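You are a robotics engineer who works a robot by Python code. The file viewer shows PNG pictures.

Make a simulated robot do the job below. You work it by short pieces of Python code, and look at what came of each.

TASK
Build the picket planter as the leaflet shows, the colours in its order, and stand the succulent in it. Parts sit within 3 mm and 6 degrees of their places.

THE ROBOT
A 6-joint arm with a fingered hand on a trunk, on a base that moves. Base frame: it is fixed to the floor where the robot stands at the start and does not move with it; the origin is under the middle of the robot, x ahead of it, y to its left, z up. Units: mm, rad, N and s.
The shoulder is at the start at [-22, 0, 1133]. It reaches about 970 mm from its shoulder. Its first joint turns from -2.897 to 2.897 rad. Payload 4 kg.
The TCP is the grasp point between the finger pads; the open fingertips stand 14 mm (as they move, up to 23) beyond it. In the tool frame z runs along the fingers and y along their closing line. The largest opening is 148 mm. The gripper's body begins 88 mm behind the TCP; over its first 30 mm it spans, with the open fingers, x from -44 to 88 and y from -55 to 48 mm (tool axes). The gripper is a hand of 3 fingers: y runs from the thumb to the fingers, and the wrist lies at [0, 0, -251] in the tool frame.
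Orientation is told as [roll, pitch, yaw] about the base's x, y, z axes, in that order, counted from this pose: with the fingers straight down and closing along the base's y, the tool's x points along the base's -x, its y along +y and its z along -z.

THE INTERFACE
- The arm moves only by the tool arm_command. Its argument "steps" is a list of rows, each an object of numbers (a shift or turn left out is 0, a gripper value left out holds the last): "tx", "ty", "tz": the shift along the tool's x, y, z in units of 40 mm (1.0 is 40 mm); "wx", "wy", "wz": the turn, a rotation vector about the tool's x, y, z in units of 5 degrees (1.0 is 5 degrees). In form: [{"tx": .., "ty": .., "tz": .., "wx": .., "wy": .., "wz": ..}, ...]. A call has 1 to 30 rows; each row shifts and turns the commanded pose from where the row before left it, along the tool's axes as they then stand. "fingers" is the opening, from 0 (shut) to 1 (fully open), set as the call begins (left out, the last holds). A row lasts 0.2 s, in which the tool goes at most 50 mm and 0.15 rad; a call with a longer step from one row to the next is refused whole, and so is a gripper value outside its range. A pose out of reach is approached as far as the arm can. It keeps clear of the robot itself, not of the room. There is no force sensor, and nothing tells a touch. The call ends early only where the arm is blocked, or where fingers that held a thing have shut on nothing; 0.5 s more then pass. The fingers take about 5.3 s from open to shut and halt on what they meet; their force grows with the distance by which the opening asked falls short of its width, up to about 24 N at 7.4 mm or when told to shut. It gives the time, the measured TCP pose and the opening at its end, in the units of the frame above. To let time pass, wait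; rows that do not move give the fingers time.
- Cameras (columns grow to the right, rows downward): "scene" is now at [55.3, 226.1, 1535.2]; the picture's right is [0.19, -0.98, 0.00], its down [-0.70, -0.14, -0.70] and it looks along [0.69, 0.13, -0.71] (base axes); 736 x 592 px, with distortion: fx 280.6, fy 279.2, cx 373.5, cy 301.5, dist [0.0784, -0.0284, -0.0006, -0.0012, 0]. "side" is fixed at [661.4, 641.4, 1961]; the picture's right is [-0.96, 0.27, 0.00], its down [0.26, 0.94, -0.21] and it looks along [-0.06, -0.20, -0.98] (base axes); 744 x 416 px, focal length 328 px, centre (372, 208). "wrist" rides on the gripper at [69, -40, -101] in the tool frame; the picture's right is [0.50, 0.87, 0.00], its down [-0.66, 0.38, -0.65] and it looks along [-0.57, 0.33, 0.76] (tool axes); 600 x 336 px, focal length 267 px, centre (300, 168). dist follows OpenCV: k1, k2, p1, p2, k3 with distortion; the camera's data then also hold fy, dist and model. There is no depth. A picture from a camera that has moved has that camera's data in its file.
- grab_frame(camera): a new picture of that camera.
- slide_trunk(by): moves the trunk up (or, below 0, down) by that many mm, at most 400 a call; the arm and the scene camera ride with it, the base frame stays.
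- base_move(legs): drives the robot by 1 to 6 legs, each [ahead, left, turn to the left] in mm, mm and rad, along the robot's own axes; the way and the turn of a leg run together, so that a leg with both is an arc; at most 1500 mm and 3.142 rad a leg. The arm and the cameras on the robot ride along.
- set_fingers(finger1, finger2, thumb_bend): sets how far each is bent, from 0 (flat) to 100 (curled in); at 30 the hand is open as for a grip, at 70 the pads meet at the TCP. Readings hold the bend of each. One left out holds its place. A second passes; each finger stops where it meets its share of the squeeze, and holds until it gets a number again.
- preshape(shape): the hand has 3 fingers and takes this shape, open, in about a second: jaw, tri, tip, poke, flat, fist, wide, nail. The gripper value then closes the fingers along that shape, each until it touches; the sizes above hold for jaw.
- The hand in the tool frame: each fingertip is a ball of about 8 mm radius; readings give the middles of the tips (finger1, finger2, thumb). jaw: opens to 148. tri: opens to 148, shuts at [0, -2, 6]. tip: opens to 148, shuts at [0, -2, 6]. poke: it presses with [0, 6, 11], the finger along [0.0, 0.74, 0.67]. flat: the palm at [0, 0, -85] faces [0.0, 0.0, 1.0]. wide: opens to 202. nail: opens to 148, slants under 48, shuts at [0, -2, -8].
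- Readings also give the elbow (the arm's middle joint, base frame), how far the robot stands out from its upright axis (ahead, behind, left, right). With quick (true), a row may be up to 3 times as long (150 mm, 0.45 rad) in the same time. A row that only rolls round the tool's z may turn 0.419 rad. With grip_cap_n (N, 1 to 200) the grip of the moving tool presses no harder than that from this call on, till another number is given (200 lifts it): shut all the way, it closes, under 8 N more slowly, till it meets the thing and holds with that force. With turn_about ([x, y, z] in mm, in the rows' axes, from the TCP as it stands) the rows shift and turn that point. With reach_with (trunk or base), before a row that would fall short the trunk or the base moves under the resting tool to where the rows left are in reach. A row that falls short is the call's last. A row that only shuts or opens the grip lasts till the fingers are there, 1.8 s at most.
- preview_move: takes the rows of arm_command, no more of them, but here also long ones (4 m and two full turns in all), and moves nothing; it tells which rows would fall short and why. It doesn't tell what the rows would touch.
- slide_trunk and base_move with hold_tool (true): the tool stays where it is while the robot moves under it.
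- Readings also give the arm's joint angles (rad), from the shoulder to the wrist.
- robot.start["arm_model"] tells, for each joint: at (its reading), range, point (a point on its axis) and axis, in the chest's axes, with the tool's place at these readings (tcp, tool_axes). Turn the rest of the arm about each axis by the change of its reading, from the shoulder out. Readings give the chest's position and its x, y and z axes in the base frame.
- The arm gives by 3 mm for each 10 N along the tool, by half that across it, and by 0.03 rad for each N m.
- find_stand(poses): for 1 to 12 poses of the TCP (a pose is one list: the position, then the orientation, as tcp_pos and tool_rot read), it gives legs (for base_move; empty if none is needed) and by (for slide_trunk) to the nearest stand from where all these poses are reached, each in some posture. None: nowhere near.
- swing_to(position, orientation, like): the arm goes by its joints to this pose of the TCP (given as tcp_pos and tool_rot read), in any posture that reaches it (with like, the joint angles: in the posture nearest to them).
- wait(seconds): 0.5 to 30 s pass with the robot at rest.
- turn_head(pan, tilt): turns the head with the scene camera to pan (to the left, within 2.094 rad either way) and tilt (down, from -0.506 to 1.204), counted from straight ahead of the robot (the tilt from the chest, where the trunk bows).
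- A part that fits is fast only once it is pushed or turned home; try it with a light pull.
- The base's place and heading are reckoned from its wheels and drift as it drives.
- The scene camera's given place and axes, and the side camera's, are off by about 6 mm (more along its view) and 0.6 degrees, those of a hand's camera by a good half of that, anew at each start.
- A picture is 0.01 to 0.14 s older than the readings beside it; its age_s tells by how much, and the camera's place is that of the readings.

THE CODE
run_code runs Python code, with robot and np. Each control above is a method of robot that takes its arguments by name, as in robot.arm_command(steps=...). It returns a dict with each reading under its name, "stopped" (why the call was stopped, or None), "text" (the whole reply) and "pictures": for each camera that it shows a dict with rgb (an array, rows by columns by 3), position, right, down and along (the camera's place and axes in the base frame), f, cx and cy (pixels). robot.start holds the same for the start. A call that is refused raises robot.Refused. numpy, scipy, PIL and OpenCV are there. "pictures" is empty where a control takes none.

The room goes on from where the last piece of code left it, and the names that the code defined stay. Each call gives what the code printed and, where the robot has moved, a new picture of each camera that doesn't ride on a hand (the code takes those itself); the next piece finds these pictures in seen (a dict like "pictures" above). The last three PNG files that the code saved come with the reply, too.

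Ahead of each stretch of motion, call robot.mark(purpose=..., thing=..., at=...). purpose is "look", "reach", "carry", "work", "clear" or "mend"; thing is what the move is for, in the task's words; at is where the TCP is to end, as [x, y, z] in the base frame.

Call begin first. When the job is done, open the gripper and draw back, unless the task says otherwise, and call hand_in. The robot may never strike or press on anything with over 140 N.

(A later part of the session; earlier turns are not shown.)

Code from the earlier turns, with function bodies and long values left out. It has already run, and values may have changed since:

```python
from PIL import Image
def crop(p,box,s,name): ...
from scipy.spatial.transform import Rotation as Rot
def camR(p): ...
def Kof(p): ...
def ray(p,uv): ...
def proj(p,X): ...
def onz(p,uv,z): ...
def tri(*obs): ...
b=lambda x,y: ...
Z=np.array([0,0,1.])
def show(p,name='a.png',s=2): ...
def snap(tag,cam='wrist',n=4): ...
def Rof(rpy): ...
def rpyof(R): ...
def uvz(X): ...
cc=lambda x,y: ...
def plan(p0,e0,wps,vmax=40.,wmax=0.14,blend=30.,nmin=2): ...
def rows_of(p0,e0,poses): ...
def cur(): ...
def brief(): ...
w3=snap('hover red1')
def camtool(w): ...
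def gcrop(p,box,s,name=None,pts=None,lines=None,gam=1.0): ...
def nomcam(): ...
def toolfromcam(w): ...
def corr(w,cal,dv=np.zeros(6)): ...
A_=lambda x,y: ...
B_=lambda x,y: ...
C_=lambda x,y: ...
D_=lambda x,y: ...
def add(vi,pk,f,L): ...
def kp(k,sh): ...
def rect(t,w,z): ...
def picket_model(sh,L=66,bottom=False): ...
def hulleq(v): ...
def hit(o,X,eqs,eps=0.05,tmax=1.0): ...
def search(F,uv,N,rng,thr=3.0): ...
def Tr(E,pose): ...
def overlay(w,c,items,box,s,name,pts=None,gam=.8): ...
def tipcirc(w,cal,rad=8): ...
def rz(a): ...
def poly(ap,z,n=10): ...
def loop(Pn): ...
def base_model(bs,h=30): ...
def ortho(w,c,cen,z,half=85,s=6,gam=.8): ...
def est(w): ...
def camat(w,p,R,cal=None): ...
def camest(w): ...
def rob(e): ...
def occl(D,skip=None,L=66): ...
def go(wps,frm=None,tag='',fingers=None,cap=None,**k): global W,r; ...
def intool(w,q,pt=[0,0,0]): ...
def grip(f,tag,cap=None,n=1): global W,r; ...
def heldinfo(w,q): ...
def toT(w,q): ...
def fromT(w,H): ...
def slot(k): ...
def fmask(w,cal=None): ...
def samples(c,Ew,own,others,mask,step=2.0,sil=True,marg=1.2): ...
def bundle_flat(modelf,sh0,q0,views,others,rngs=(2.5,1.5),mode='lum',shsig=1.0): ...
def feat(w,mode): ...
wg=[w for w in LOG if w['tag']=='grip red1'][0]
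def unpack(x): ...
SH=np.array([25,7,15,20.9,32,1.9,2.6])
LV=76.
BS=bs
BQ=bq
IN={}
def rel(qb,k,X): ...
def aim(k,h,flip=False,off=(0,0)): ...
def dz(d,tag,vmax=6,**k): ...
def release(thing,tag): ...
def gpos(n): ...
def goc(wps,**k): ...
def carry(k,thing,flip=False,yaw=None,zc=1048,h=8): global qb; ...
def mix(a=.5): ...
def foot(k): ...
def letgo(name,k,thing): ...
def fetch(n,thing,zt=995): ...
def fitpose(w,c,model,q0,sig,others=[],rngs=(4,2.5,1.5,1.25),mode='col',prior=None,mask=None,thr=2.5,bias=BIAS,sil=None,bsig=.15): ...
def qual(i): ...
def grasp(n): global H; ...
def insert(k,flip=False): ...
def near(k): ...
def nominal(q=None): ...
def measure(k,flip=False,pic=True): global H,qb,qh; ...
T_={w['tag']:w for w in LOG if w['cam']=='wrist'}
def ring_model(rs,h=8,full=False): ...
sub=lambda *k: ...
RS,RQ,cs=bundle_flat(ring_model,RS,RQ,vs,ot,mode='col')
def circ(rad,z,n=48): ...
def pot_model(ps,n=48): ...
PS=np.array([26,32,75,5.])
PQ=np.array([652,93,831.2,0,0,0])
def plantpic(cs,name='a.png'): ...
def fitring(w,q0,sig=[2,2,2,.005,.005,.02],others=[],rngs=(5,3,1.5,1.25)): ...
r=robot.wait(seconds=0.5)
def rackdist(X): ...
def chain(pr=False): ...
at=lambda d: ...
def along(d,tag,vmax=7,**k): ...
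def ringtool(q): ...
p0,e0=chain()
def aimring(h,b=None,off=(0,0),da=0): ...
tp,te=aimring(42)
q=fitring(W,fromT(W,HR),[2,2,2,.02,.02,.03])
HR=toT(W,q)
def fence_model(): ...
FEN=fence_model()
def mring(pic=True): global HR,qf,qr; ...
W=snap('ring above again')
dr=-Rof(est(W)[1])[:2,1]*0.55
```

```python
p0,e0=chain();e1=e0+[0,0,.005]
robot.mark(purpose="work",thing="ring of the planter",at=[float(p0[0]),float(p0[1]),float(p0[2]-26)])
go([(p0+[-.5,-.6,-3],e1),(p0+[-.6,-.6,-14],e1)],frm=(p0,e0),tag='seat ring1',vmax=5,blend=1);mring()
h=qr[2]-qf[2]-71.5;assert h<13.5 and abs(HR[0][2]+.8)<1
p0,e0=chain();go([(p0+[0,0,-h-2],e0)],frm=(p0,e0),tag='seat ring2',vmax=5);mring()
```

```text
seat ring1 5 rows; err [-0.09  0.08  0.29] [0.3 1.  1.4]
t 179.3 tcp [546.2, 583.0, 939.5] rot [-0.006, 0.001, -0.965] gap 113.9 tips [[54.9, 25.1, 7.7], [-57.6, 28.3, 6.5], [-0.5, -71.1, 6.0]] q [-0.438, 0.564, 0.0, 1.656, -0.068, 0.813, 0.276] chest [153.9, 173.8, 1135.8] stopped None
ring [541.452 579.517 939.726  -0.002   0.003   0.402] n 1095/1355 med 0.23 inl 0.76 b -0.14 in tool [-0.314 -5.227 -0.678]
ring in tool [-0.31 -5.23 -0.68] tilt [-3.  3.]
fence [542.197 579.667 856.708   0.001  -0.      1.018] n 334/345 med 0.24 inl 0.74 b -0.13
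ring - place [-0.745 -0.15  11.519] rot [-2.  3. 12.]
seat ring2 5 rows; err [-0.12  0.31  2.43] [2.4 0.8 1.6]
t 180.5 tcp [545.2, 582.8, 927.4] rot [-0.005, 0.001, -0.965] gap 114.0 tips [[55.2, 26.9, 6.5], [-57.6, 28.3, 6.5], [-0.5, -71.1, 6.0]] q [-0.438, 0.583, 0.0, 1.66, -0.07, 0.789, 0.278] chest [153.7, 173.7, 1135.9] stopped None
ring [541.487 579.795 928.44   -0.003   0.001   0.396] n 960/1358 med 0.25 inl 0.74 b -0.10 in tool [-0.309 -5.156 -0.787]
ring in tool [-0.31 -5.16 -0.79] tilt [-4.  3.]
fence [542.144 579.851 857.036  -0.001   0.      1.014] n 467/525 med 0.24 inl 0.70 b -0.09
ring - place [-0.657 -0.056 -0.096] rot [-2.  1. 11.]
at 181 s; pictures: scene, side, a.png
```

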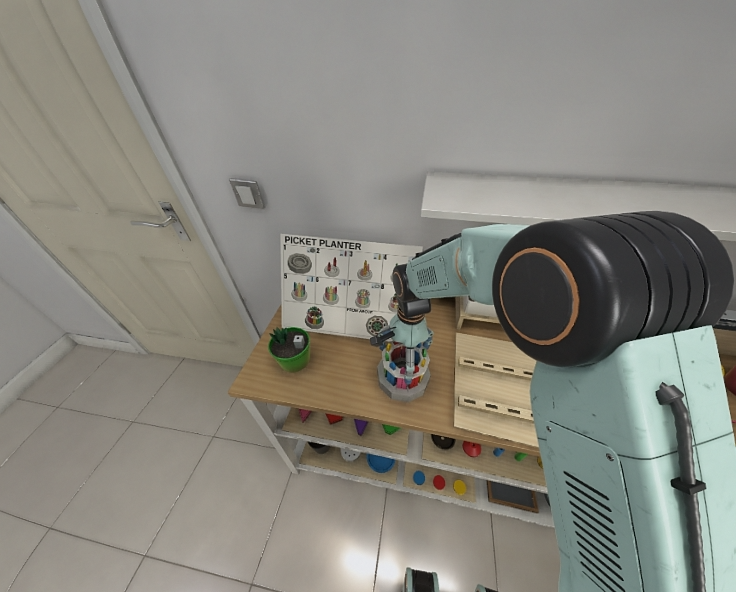

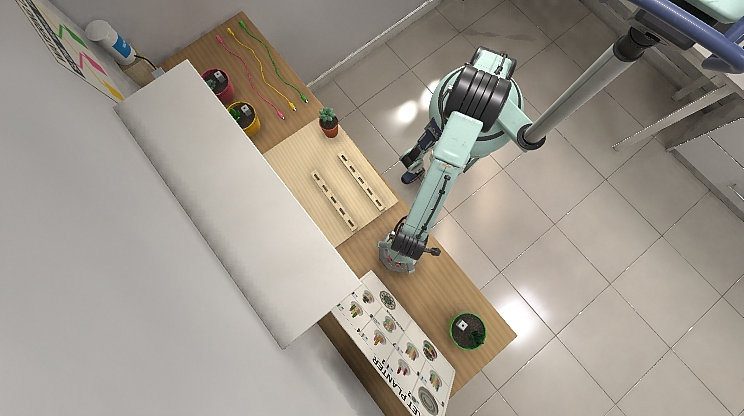

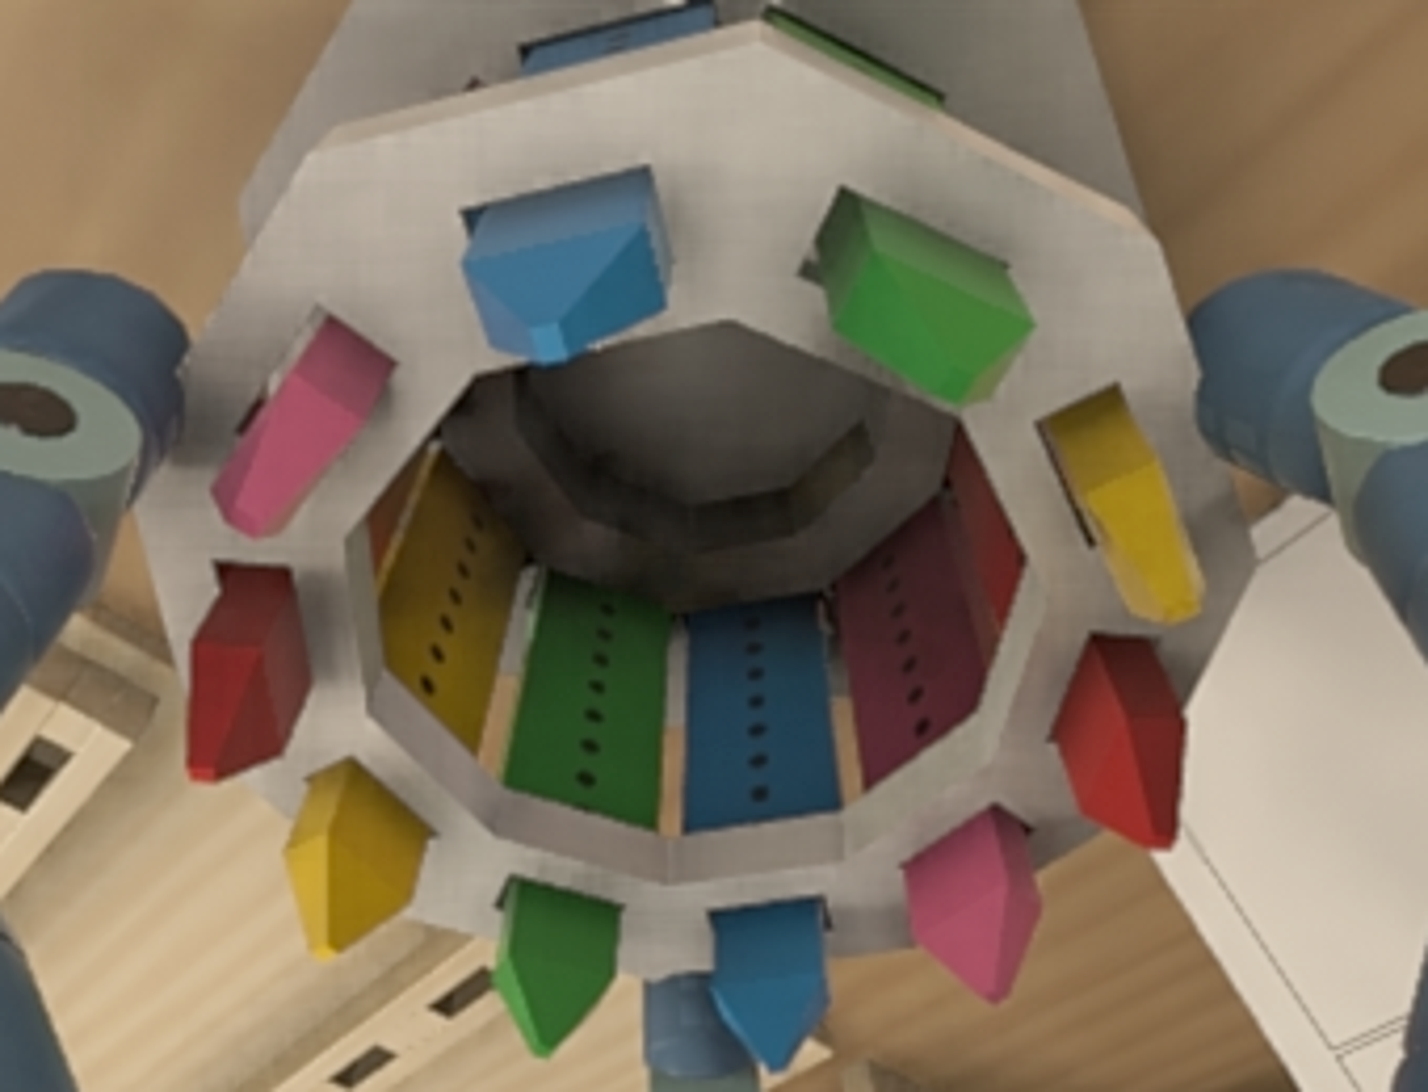

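```python
ct=camat(wg,np.zeros(3),np.eye(3))
def onx(uv,x): d=ray(ct,uv);return ct['position']+d*(x-ct['position'][0])/d[0]
f4=lambda x,y:(150+x/4,y/4)
for n,uv,x in [('tip end',f4(597,570),0),('tip low',f4(520,505),4),('dip',f4(462,593),9),('dip edge',f4(386,565),9),('pip',f4(165,681),9.5),('pip out',f4(35,670),9.5),('pip low',f4(140,601),9.5),('pip in',f4(280,695),9.5)]:print(n,onx(uv,x))
for n,uv,x in [('r33 dip',(441/2,261/2),9),('r33 pip',(268/2,322/2),9.5),('r52 dip',(447/2.5,287/2.5),9),('r52 pip',(223/2.5,400/2.5),9.5)]:print(n,onx(uv,x))
w=T_['pull slot0'];c=camest(w);qq,_=fitpose(w,c,base_model(BS),BQ,[2,2,.3,1e-3,1e-3,.02],occl({'h':IN['R0']}),sil=False,mode='lum',bias=0)
L=[]
for d,col in((14,(255,0,0)),(18,(0,255,0)),(22,(0,255,255))):L+=[(a,b,col) for a,b in loop(proj(c,Tr(poly(BS[1],-d),qq)))][7:8]
gcrop(w,(190,50,290,120),10,'a.png',lines=L,gam=.6)
ims=[]
for w,box in ((w3,(0,170,90,300)),(T_['hover Rf'],(160,185,250,315))):
    c=camest(w);L=[];d=PQ[:3]-c['position'];s=np.cross(d,Z);s/=np.linalg.norm(s)
    for h in range(80,151,10):L.append((proj(c,PQ[:3]+h*Z-30*s),proj(c,PQ[:3]+h*Z+30*s),(255,255,0) if h in(100,130) else (0,255,255)))
    for rr in(-30,-20,-10,0):L.append((proj(c,PQ[:3]+80*Z+rr*s),proj(c,PQ[:3]+150*Z+rr*s)))
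    ims.append(gcrop(w,box,8,lines=L,gam=.7))
Image.fromarray(np.hstack(ims)).save('b.png')
```

```text
tip end [ 0.    -2.981 12.334]
tip low [  4.    -16.209  12.011]
dip [  9.    -23.336 -16.827]
dip edge [  9.    -31.214 -17.624]
pip [  9.5   -44.749 -42.534]
pip out [  9.5   -52.638 -45.847]
pip low [  9.5   -48.839 -35.499]
pip in [  9.5   -36.696 -39.638]
r33 dip [  9.    -41.411 -17.974]
r33 pip [  9.5   -58.623 -46.659]
r52 dip [  9.    -56.07  -19.312]
r52 pip [  9.5   -66.75  -51.202]
at 181 s; pictures: a.png, b.png
```

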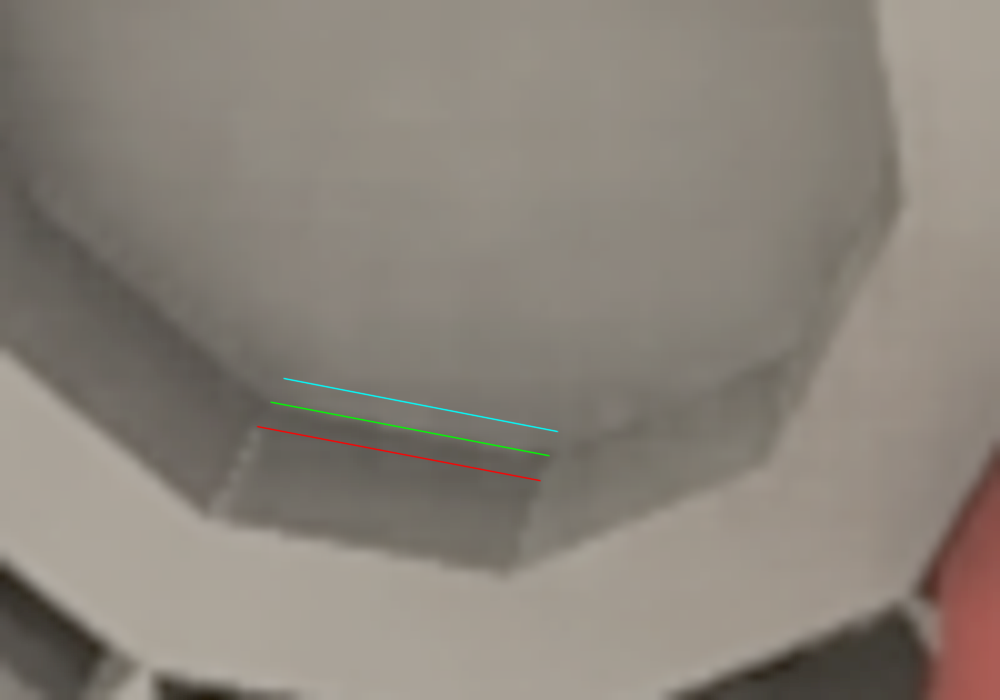

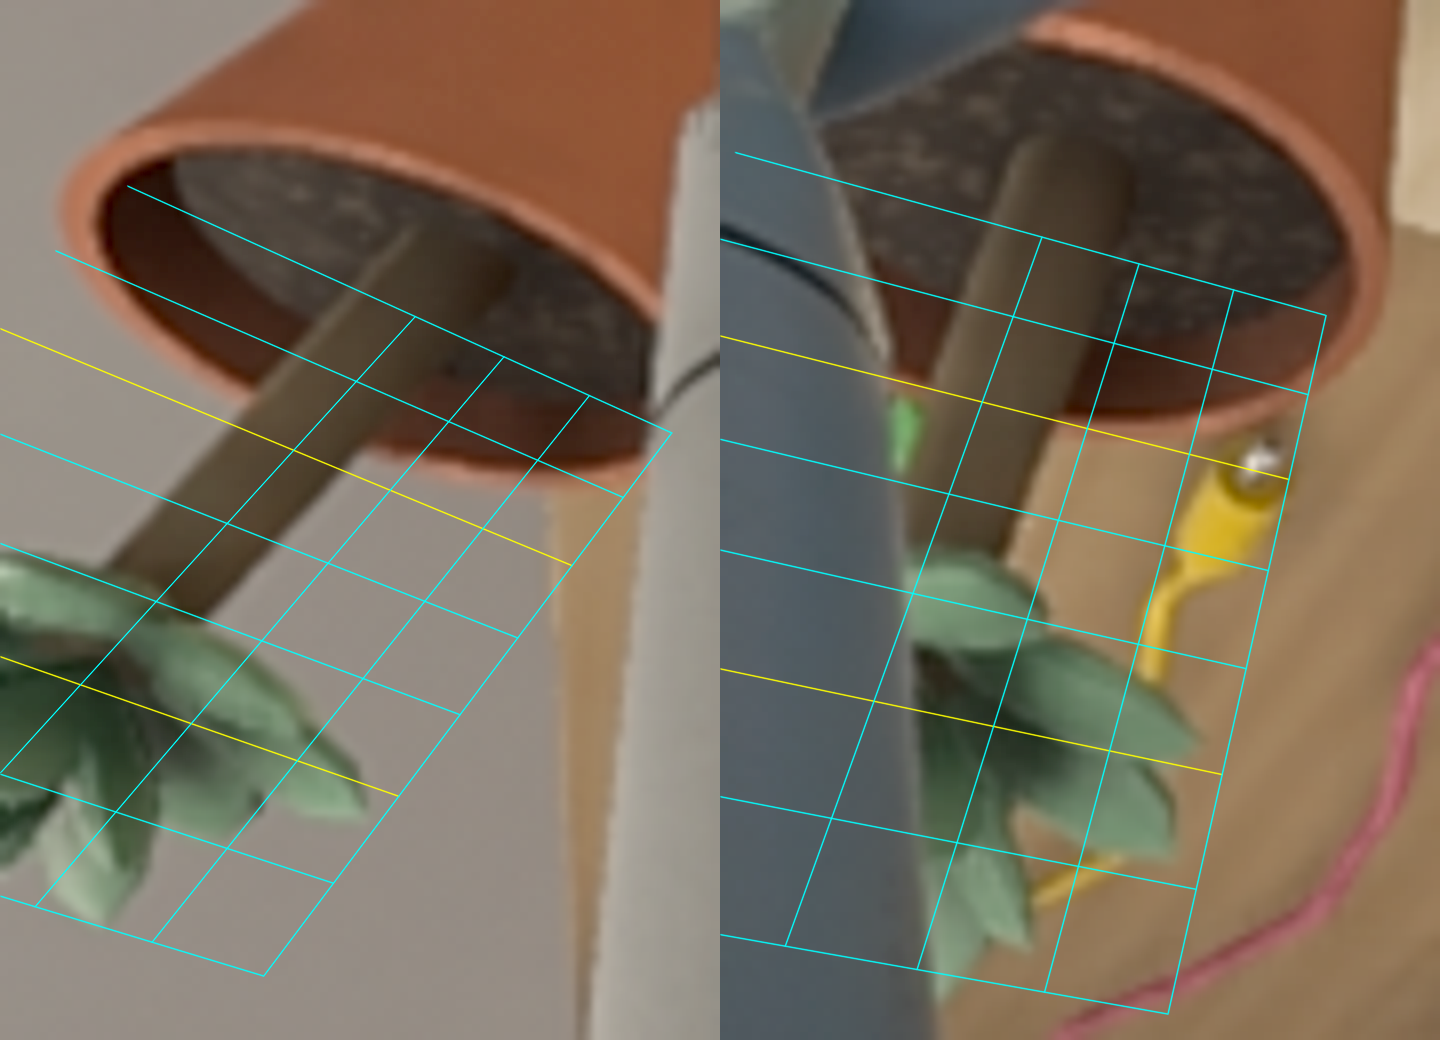

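```python
p0,e0=chain();robot.mark(purpose="clear",thing="ring of the planter",at=[float(p0[0]),float(p0[1]),1000.])
grip(0.98,'rel ring');mring(False);QR=qr.copy()
YS=-1.2;p0,e0=chain()
robot.mark(purpose="reach",thing="succulent",at=[float(PQ[0]),float(PQ[1]),924.])
go([(np.r_[p0[:2],1005],e0),(np.r_[PQ[:2],1022],[0,0,YS]),(np.r_[PQ[:2],1003],[0,0,YS])],frm=(p0,e0),tag='hover plant',blend=[22,30],fingers=0.52)
q,i=fitpose(W,camest(W),pot_model(PS,24),PQ,[2,2,.1,1e-4,1e-4,1e-4],sil=True);print('pot',q,qual(i),intool(W,q))
c=camest(W);L=[]
for rad,z in ((PS[0],0),(PS[1],PS[2]),(29,133)):L+=loop(proj(c,circ(rad,z)+q[:3]))
gcrop(W,(0,0,600,336),2.5,'a.png',lines=L);Image.fromarray(ortho(W,c,q[:2],831.2+133,half=50,s=7)).save('b.png')
```

```text
t 181.8 tcp [545.7, 582.9, 926.5] rot [-0.006, 0.001, -0.965] gap 144.3 tips [[68.8, 40.1, 6.9], [-69.4, 40.1, 5.7], [0.4, -80.9, 6.4]] q [-0.436, 0.585, 0.0, 1.66, -0.07, 0.787, 0.278] chest [153.8, 173.8, 1135.8] stopped None
ring [541.616 578.949 928.177  -0.003   0.002   0.398] n 994/1409 med 0.24 inl 0.75 b -0.08 in tool [-0.3   -5.009 -1.969]
ring in tool [-0.3  -5.01 -1.97] tilt [-4.  3.]
fence [542.205 578.961 856.789  -0.001   0.001   1.013] n 466/534 med 0.24 inl 0.73 b -0.15
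ring - place [-0.589 -0.011 -0.112] rot [-2.  1. 13.]
hover plant 17 rows; err [-0.56  0.29  0.04] [ 0.5 -0.7 -1.2]
t 185.8 tcp [655.3, 84.9, 1002.9] rot [0.0, -0.001, -1.201] gap 75.4 tips [[41.2, 23.4, 5.0], [-39.3, 22.5, 6.3], [-0.6, -46.1, 6.1]] q [0.63, 0.356, 0.0, 1.831, 0.098, 0.855, -0.663] chest [153.7, 173.8, 1135.8] stopped None
pot [656.655  85.869 831.239   0.      0.     -0.   ] n 133/178 med 0.19 inl 0.92 b 0.18 [  1.081   1.793 171.797]
at 186 s; pictures: scene, side, a.png, b.png
```

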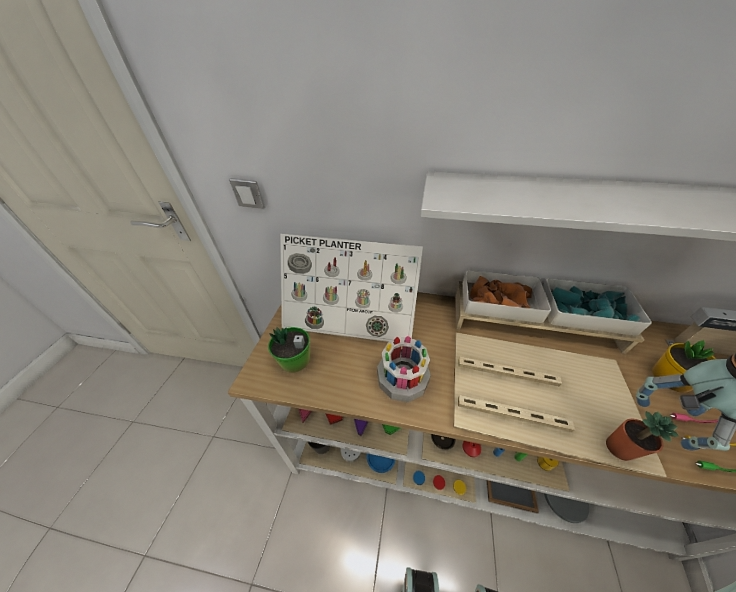

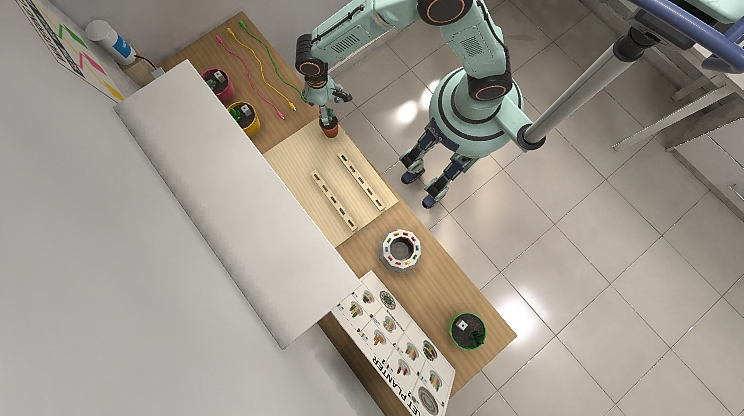

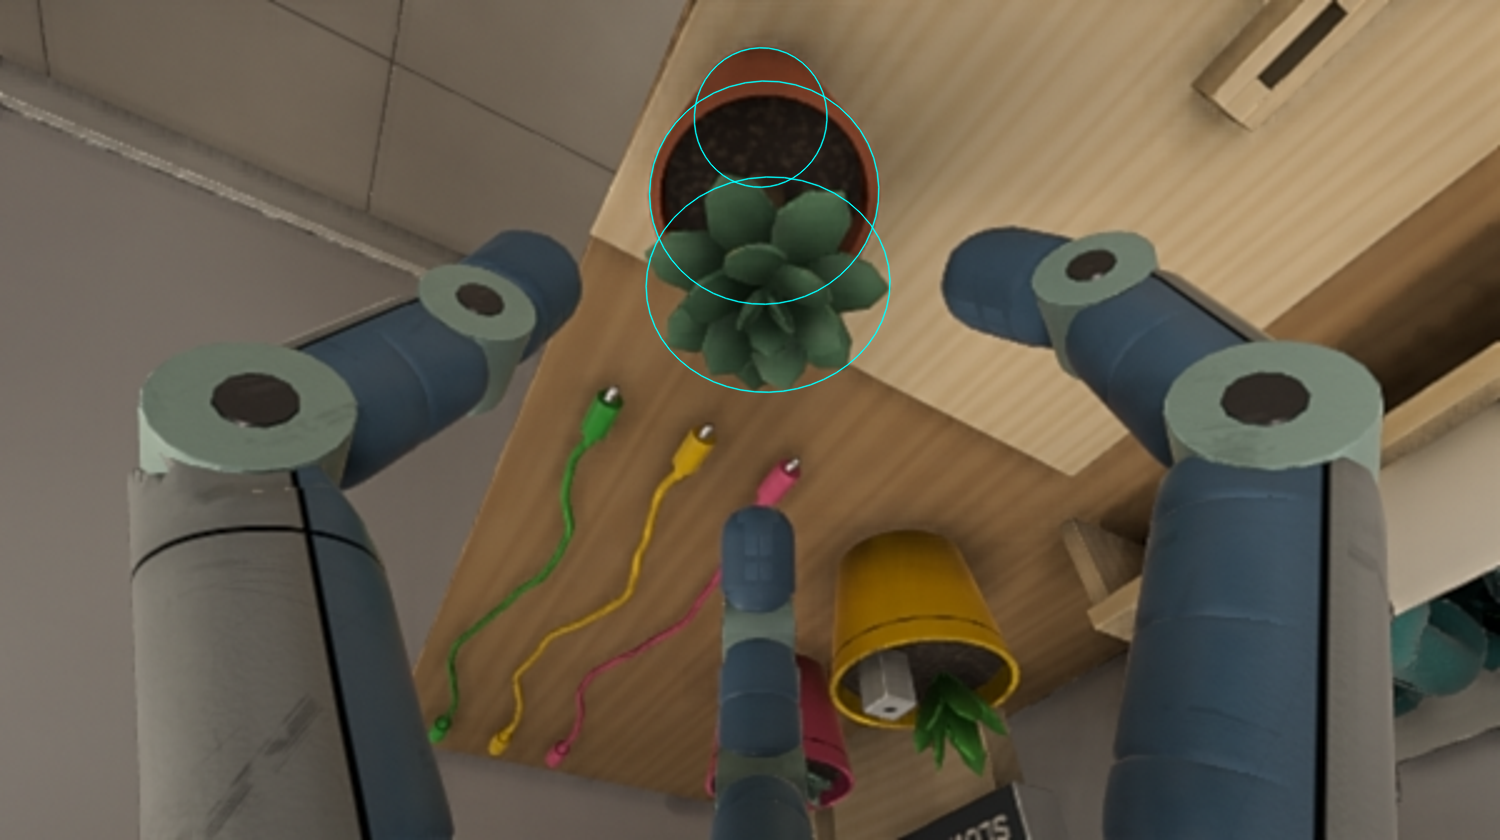

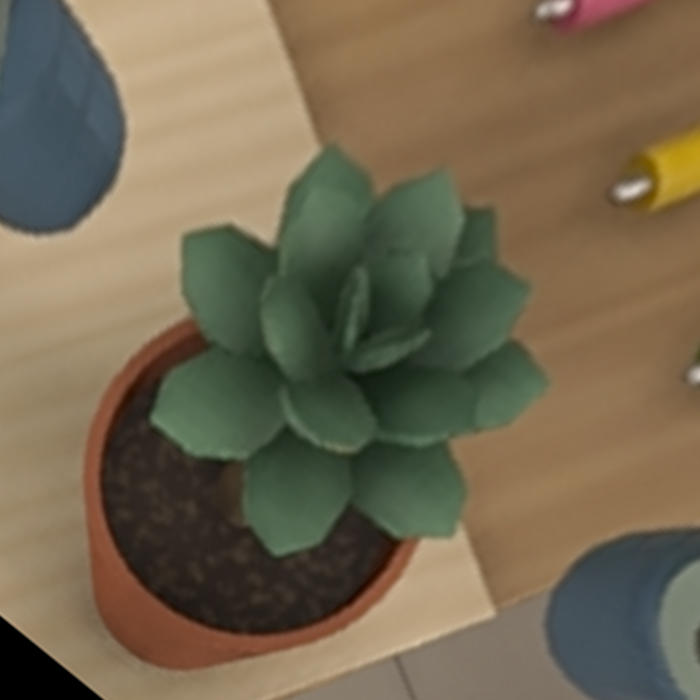

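```python
PQ[:2]=[656.2,84.8]
goc([(np.r_[PQ[:2]+[.3,-.3],925.5],[0,0,YS])],tag='at plant',vmax=20)
q,i=fitpose(W,camest(W),pot_model(PS,24),PQ,[2,2,.1,1e-4,1e-4,1e-4],sil=True);print('pot',q,qual(i),intool(W,q,[0,0,90]))
def potpic(q,name='a.png',pts=None):
    c=camest(W);L=[]
    for rad,z in ((PS[0],0),(PS[1],PS[2]),(5.5,90),(29,133)):L+=loop(proj(c,Tr(circ(rad,z),q)))
    gcrop(W,(100,0,500,336),3.3,name,lines=L,pts=pts,gam=.8)
potpic(q,pts=i['pts'])
```

```text
at plant 6 rows; err [-0.43  0.   -0.08] [ 0.2 -0.7 -1. ]
t 187.4 tcp [656.8, 84.9, 924.7] rot [0.0, -0.001, -1.201] gap 75.4 tips [[41.2, 23.4, 5.0], [-39.3, 22.5, 6.3], [-0.6, -46.1, 6.1]] q [0.616, 0.487, 0.0, 1.876, 0.115, 0.677, -0.674] chest [153.8, 173.8, 1135.8] stopped None
pot [656.806  84.77  831.36    0.      0.     -0.   ] n 188/249 med 0.17 inl 0.94 b 0.52 [-0.014  0.78   4.058]
at 187 s; pictures: scene, side, a.png
```

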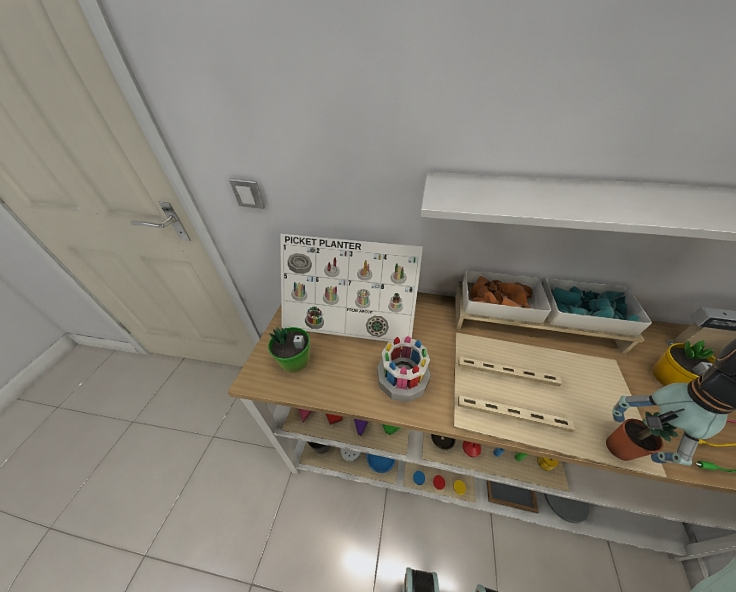

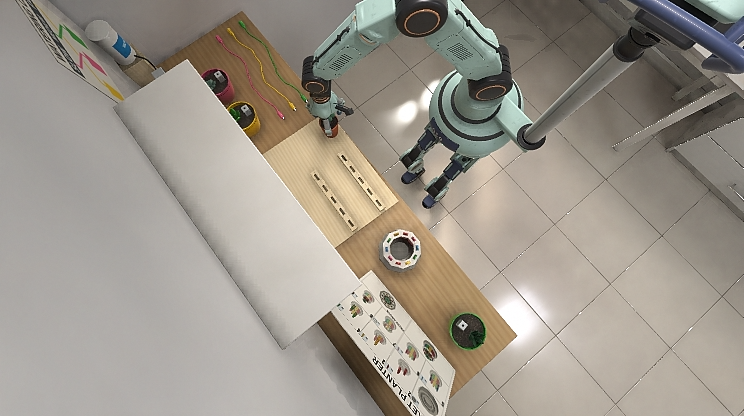

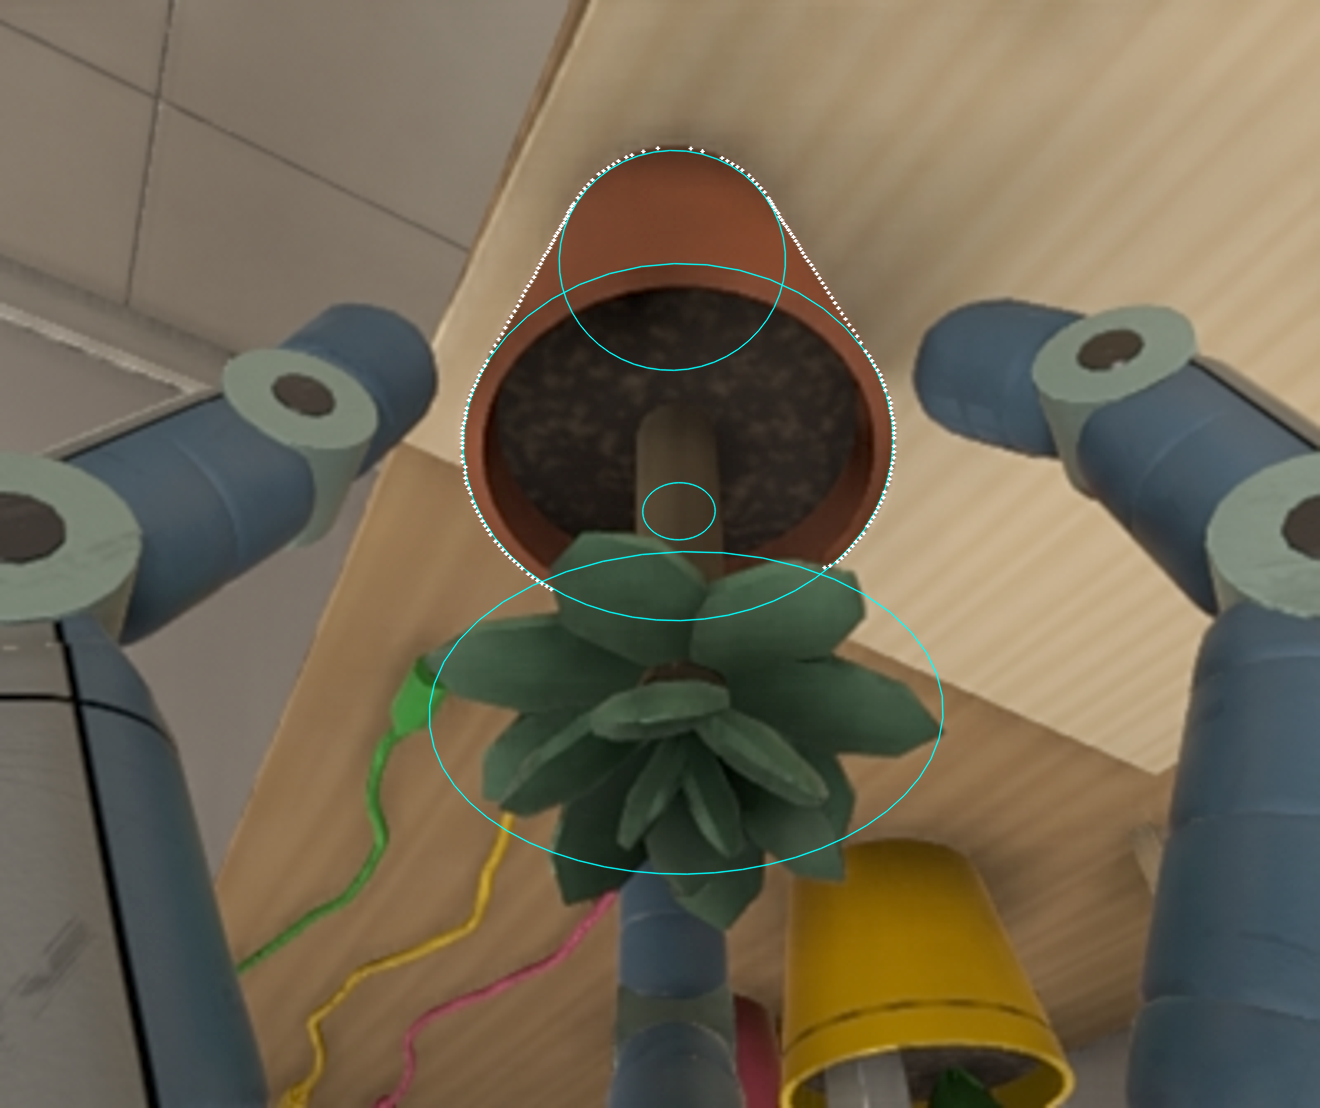

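```python
PS[:3]=[26.0,34.6,79.5]
def pot2(n=24):
    E,parts=pot_model(PS,n);return np.r_[E,np.array(loop(circ(31.3,PS[2],n)))],parts
def fitpot(q0,oc=[],sig=[2,2,1.5,.04,.04,1e-4]):
    crown=hulleq(Tr(np.r_[circ(30,131,12),circ(30,135,12),circ(8,120,12),circ(15,148,12)],q0))
    q,i=fitpose(W,camest(W),pot2(),q0,sig,[crown]+oc,bias=0,rngs=(5,3,1.9,1.25));t,R=toT(W,q)
    print('pot',q,qual(i),'stem in tool',intool(W,q,[0,0,90]),'tilt',(-R[:2,2]*1e3).round());potpic(q,pts=i['pts']);return q
q=fitpot(q)
grip(0,'grip plant',cap=18,n=5)
q=fitpot(q);HP=toT(W,q);assert r['finger_gap']<24
robot.mark(purpose="carry",thing="succulent",at=[float(BQ[0]),float(BQ[1]),932.])
p0,e0=chain();go([(p0+[0,0,12],e0),(p0+[6,14,32],e0)],frm=(p0,e0),tag='lift plant',vmax=10,blend=6)
q=fitpot(fromT(W,HP));HP=toT(W,q)
```

```text
pot [655.826  85.493 831.978   0.005   0.008  -0.   ] n 391/568 med 0.17 inl 0.94 b -0.40 stem in tool [0.332 0.616 3.443] tilt [ 8. -6.]
t 191.0 tcp [657.0, 84.8, 924.2] rot [0.0, -0.001, -1.201] gap 7.8 tips [[10.9, 6.8, 5.5], [-10.3, 6.2, 4.8], [0.2, -9.4, 5.3]] q [0.616, 0.489, 0.0, 1.876, 0.115, 0.675, -0.674] chest [153.9, 173.8, 1135.8] stopped None
pot [657.82   84.233 831.173  -0.009   0.009  -0.   ] n 251/449 med 0.15 inl 0.88 b -0.30 stem in tool [-0.262  2.41   3.759] tilt [ -4. -12.]
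lift plant 6 rows; err [0.7  0.27 0.74] [-0.  -2.8 -0.4]
t 192.6 tcp [663.8, 99.2, 958.1] rot [0.0, -0.003, -1.201] gap 7.9 tips [[10.9, 6.8, 5.5], [-8.6, 6.0, 5.1], [-0.1, -8.9, 4.5]] q [0.588, 0.433, 0.0, 1.85, 0.099, 0.756, -0.63] chest [153.9, 173.8, 1135.8] stopped None
pot [664.886  97.701 864.468  -0.018   0.007   0.   ] n 251/447 med 0.18 inl 0.90 b -0.32 stem in tool [-0.335  2.472  3.786] tilt [-12. -14.]
at 193 s; pictures: scene, side, a.png
```

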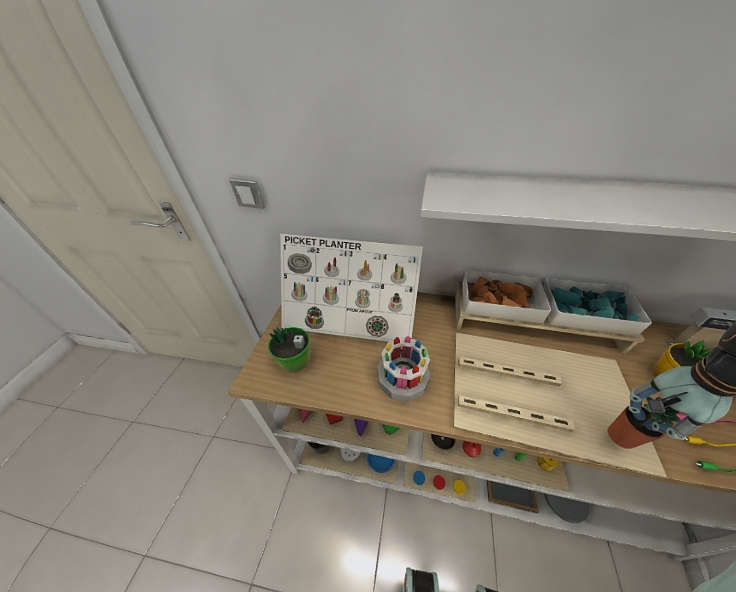

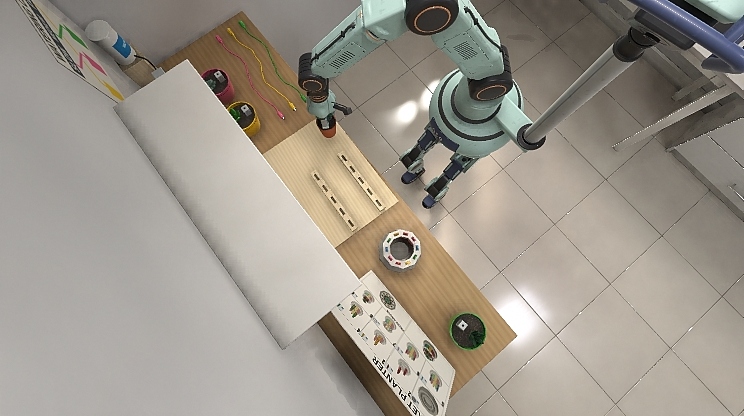

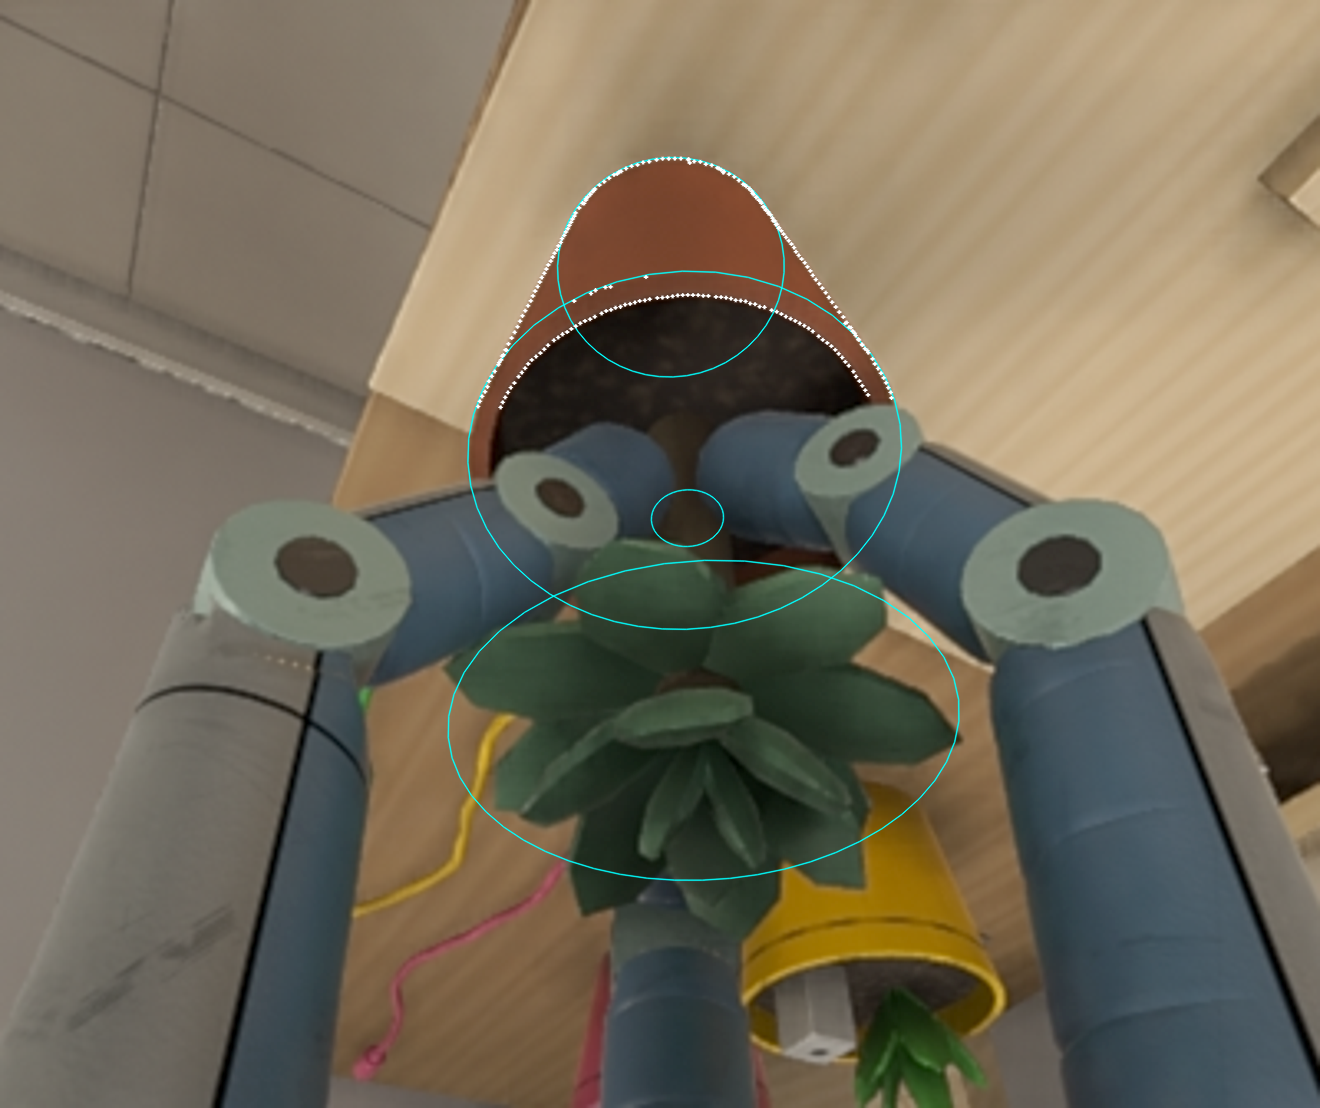

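```python
ZF=BQ[2]-18
def aimpot(h,b=None,yaw=-0.86):
    b=BQ if b is None else b
    R=Rof([0,0,yaw]);ax=R@HP[1][:,2];R=Rot.from_rotvec(np.cross(ax,Z)*.8).as_matrix()@R
    return np.r_[b[:2],b[2]-18+h+40]-R@(HP[0]+40*HP[1][:,2]),rpyof(R)
tp,te=aimpot(98)
goc([([680,200,980],[0,0,-1.12]),([612,410,1064],te),(np.r_[tp[:2],1064],te),(tp,te)],tag='plant above',blend=[40,50,12],vmax=26)
def ring_top(): 
    E,parts=ring_model(RS,9);return E[:20],parts
def mpot():
    global q,HP,qr,qf
    q0=fromT(W,HP);oc=occl(IN)+[hulleq(Tr(p,QR)) for p in ring_model(RS,9)[1]]
    q=fitpot(q0,oc,sig=[1.5,1.5,.7,.015,.015,1e-4]);HP=toT(W,q)
    po=[hulleq(Tr(pot_model(PS,16)[1][0],q)),hulleq(Tr(np.r_[circ(31,129,12),circ(31,135,12),circ(15,148,12)],q))]
    qr,i=fitpose(W,camest(W),ring_top(),QR,[2,2,.5,.001,.001,.02],occl(IN)+po,sil=False,bias=0,rngs=(4,2.5,1.5));print('ring',qr,qual(i))
    qf,i=fitpose(W,camest(W),base_model(BS),BQ,[2,2,.5,.001,.001,.02],oc+po,sil=False,bias=0,rngs=(3,2,1.5));print('base',qf,qual(i))
    print('foot - ring axis',q[:2]-qr[:2],'rim - ring axis',Tr(np.array([0,0,80.]),q)[:2]-qr[:2],'foot - base',q[:3]-qf[:3]+[0,0,18])
mpot()
```

```text
plant above 23 rows; err [ 0.1  -0.07  0.55] [-2.4  1.7 -0.4]
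t 197.7 tcp [540.1, 579.7, 1031.1] rot [0.008, 0.011, -0.86] gap 7.5 tips [[11.1, 6.4, 5.9], [-8.6, 6.0, 5.1], [-0.1, -8.9, 4.5]] q [-0.449, 0.408, 0.0, 1.628, -0.054, 0.983, 0.164] chest [153.9, 174.0, 1135.8] stopped None
pot [541.729 579.986 937.377  -0.002  -0.001   0.341] n 234/444 med 0.15 inl 0.86 b -0.18 stem in tool [-0.056  2.352  3.369] tilt [-13.  -8.]
ring [541.636 579.529 928.092  -0.003   0.002   0.4  ] n 264/269 med 0.16 inl 0.93 b 0.07
base [542.642 579.295 856.292   0.      0.      1.014] n 82/96 med 0.28 inl 0.73 b -0.00
foot - ring axis [0.093 0.457] rim - ring axis [-0.045  0.598] foot - base [-0.913  0.691 99.086]
at 198 s; pictures: scene, side, a.png
```

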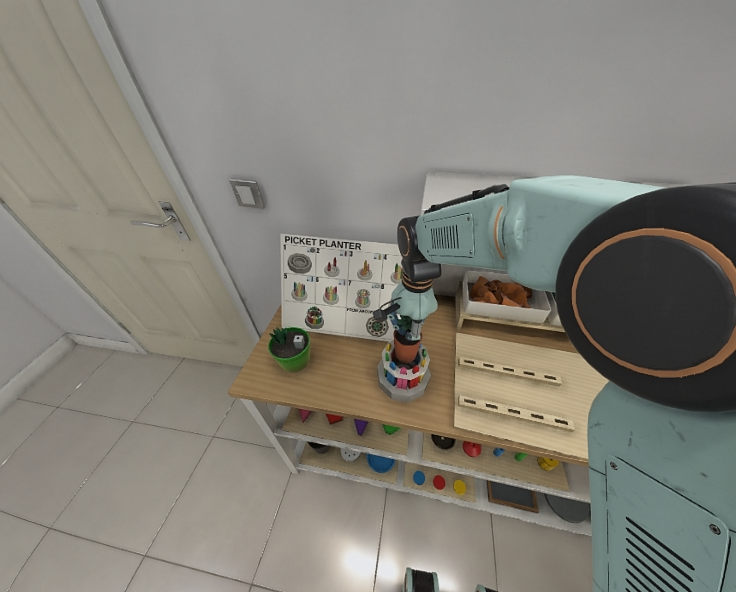

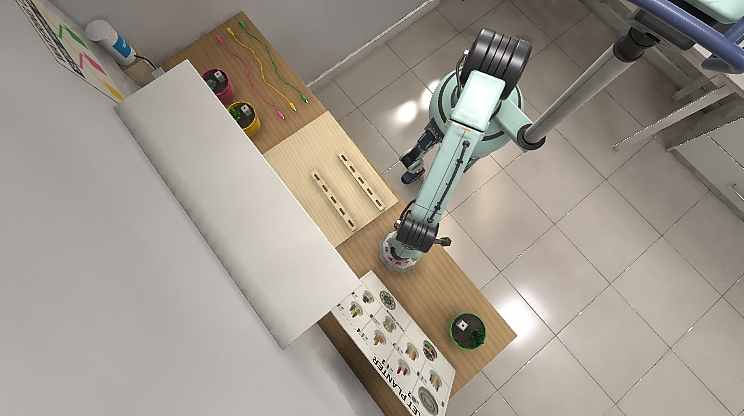

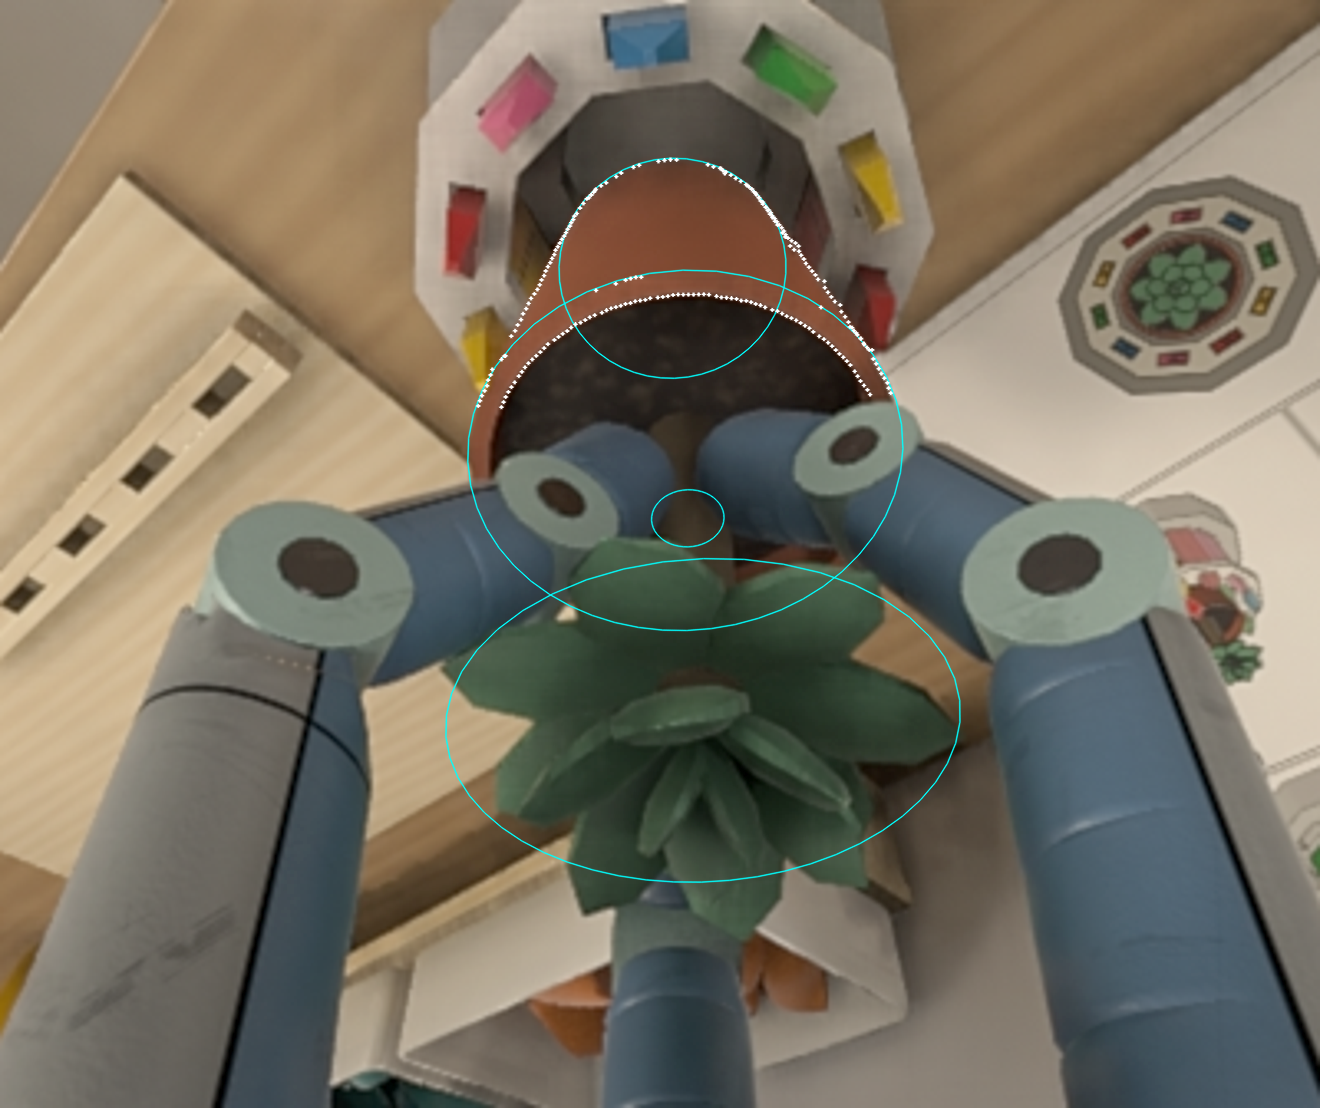

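```python
p0,e0=chain();go([(p0+[.5,-.5,-76],e0)],frm=(p0,e0),tag='plant in',vmax=16);mpot()
d=q[:2]-qr[:2]-[.5,0];assert np.hypot(*d)<2.5
h=q[2]-(qr[2]-71.5-18);print(h)
p0,e0=chain();go([(p0+[-d[0]*.7,-d[1]*.7,-4],e0),(p0+[-d[0]*.7,-d[1]*.7,-h-1.2],e0)],frm=(p0,e0),tag='seat plant',vmax=6,blend=1);mpot()
```

```text
plant in 7 rows; err [-0.04 -0.94 -0.01] [-0.6  2.1 -0.3]
t 199.6 tcp [539.8, 577.1, 955.2] rot [0.01, 0.011, -0.86] gap 7.2 tips [[11.1, 6.4, 5.9], [-8.6, 6.0, 5.1], [-0.1, -8.9, 4.5]] q [-0.438, 0.513, 0.0, 1.695, -0.059, 0.81, 0.166] chest [153.9, 173.9, 1135.8] stopped None
pot [542.007 578.579 861.226  -0.003  -0.001   0.341] n 216/297 med 0.16 inl 0.90 b 0.03 stem in tool [0.075 2.23  3.065] tilt [-15. -10.]
ring [541.511 578.94  927.973  -0.002   0.002   0.397] n 342/362 med 0.18 inl 0.76 b -0.12
base [542.215 579.064 856.277  -0.     -0.      1.028] n 73/73 med 0.08 inl 1.00 b -0.04
foot - ring axis [ 0.495 -0.362] rim - ring axis [ 0.318 -0.179] foot - base [-0.208 -0.485 22.949]
22.752608348447552
seat plant 6 rows; err [-0.25 -1.25  2.94] [-0.5  2.4 -0.5]
t 201.3 tcp [539.9, 577.9, 933.5] rot [0.01, 0.012, -0.86] gap 7.3 tips [[11.1, 6.4, 5.9], [-8.6, 6.0, 5.1], [-0.1, -8.9, 4.5]] q [-0.436, 0.55, 0.0, 1.705, -0.061, 0.763, 0.166] chest [153.8, 173.7, 1135.9] stopped None
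pot [541.408 578.221 840.654  -0.004   0.003   0.341] n 137/147 med 0.16 inl 0.95 b -0.01 stem in tool [0.075 2.24  2.666] tilt [-14. -15.]
ring [541.409 579.122 928.873  -0.002   0.002   0.398] n 270/330 med 0.14 inl 0.79 b -0.15
base [541.959 579.294 856.637  -0.     -0.      1.026] n 126/127 med 0.09 inl 1.00 b -0.07
foot - ring axis [-0.    -0.901] rim - ring axis [ 0.16  -0.523] foot - base [-0.55  -1.073  2.017]
at 201 s; pictures: scene, side, a.png
```

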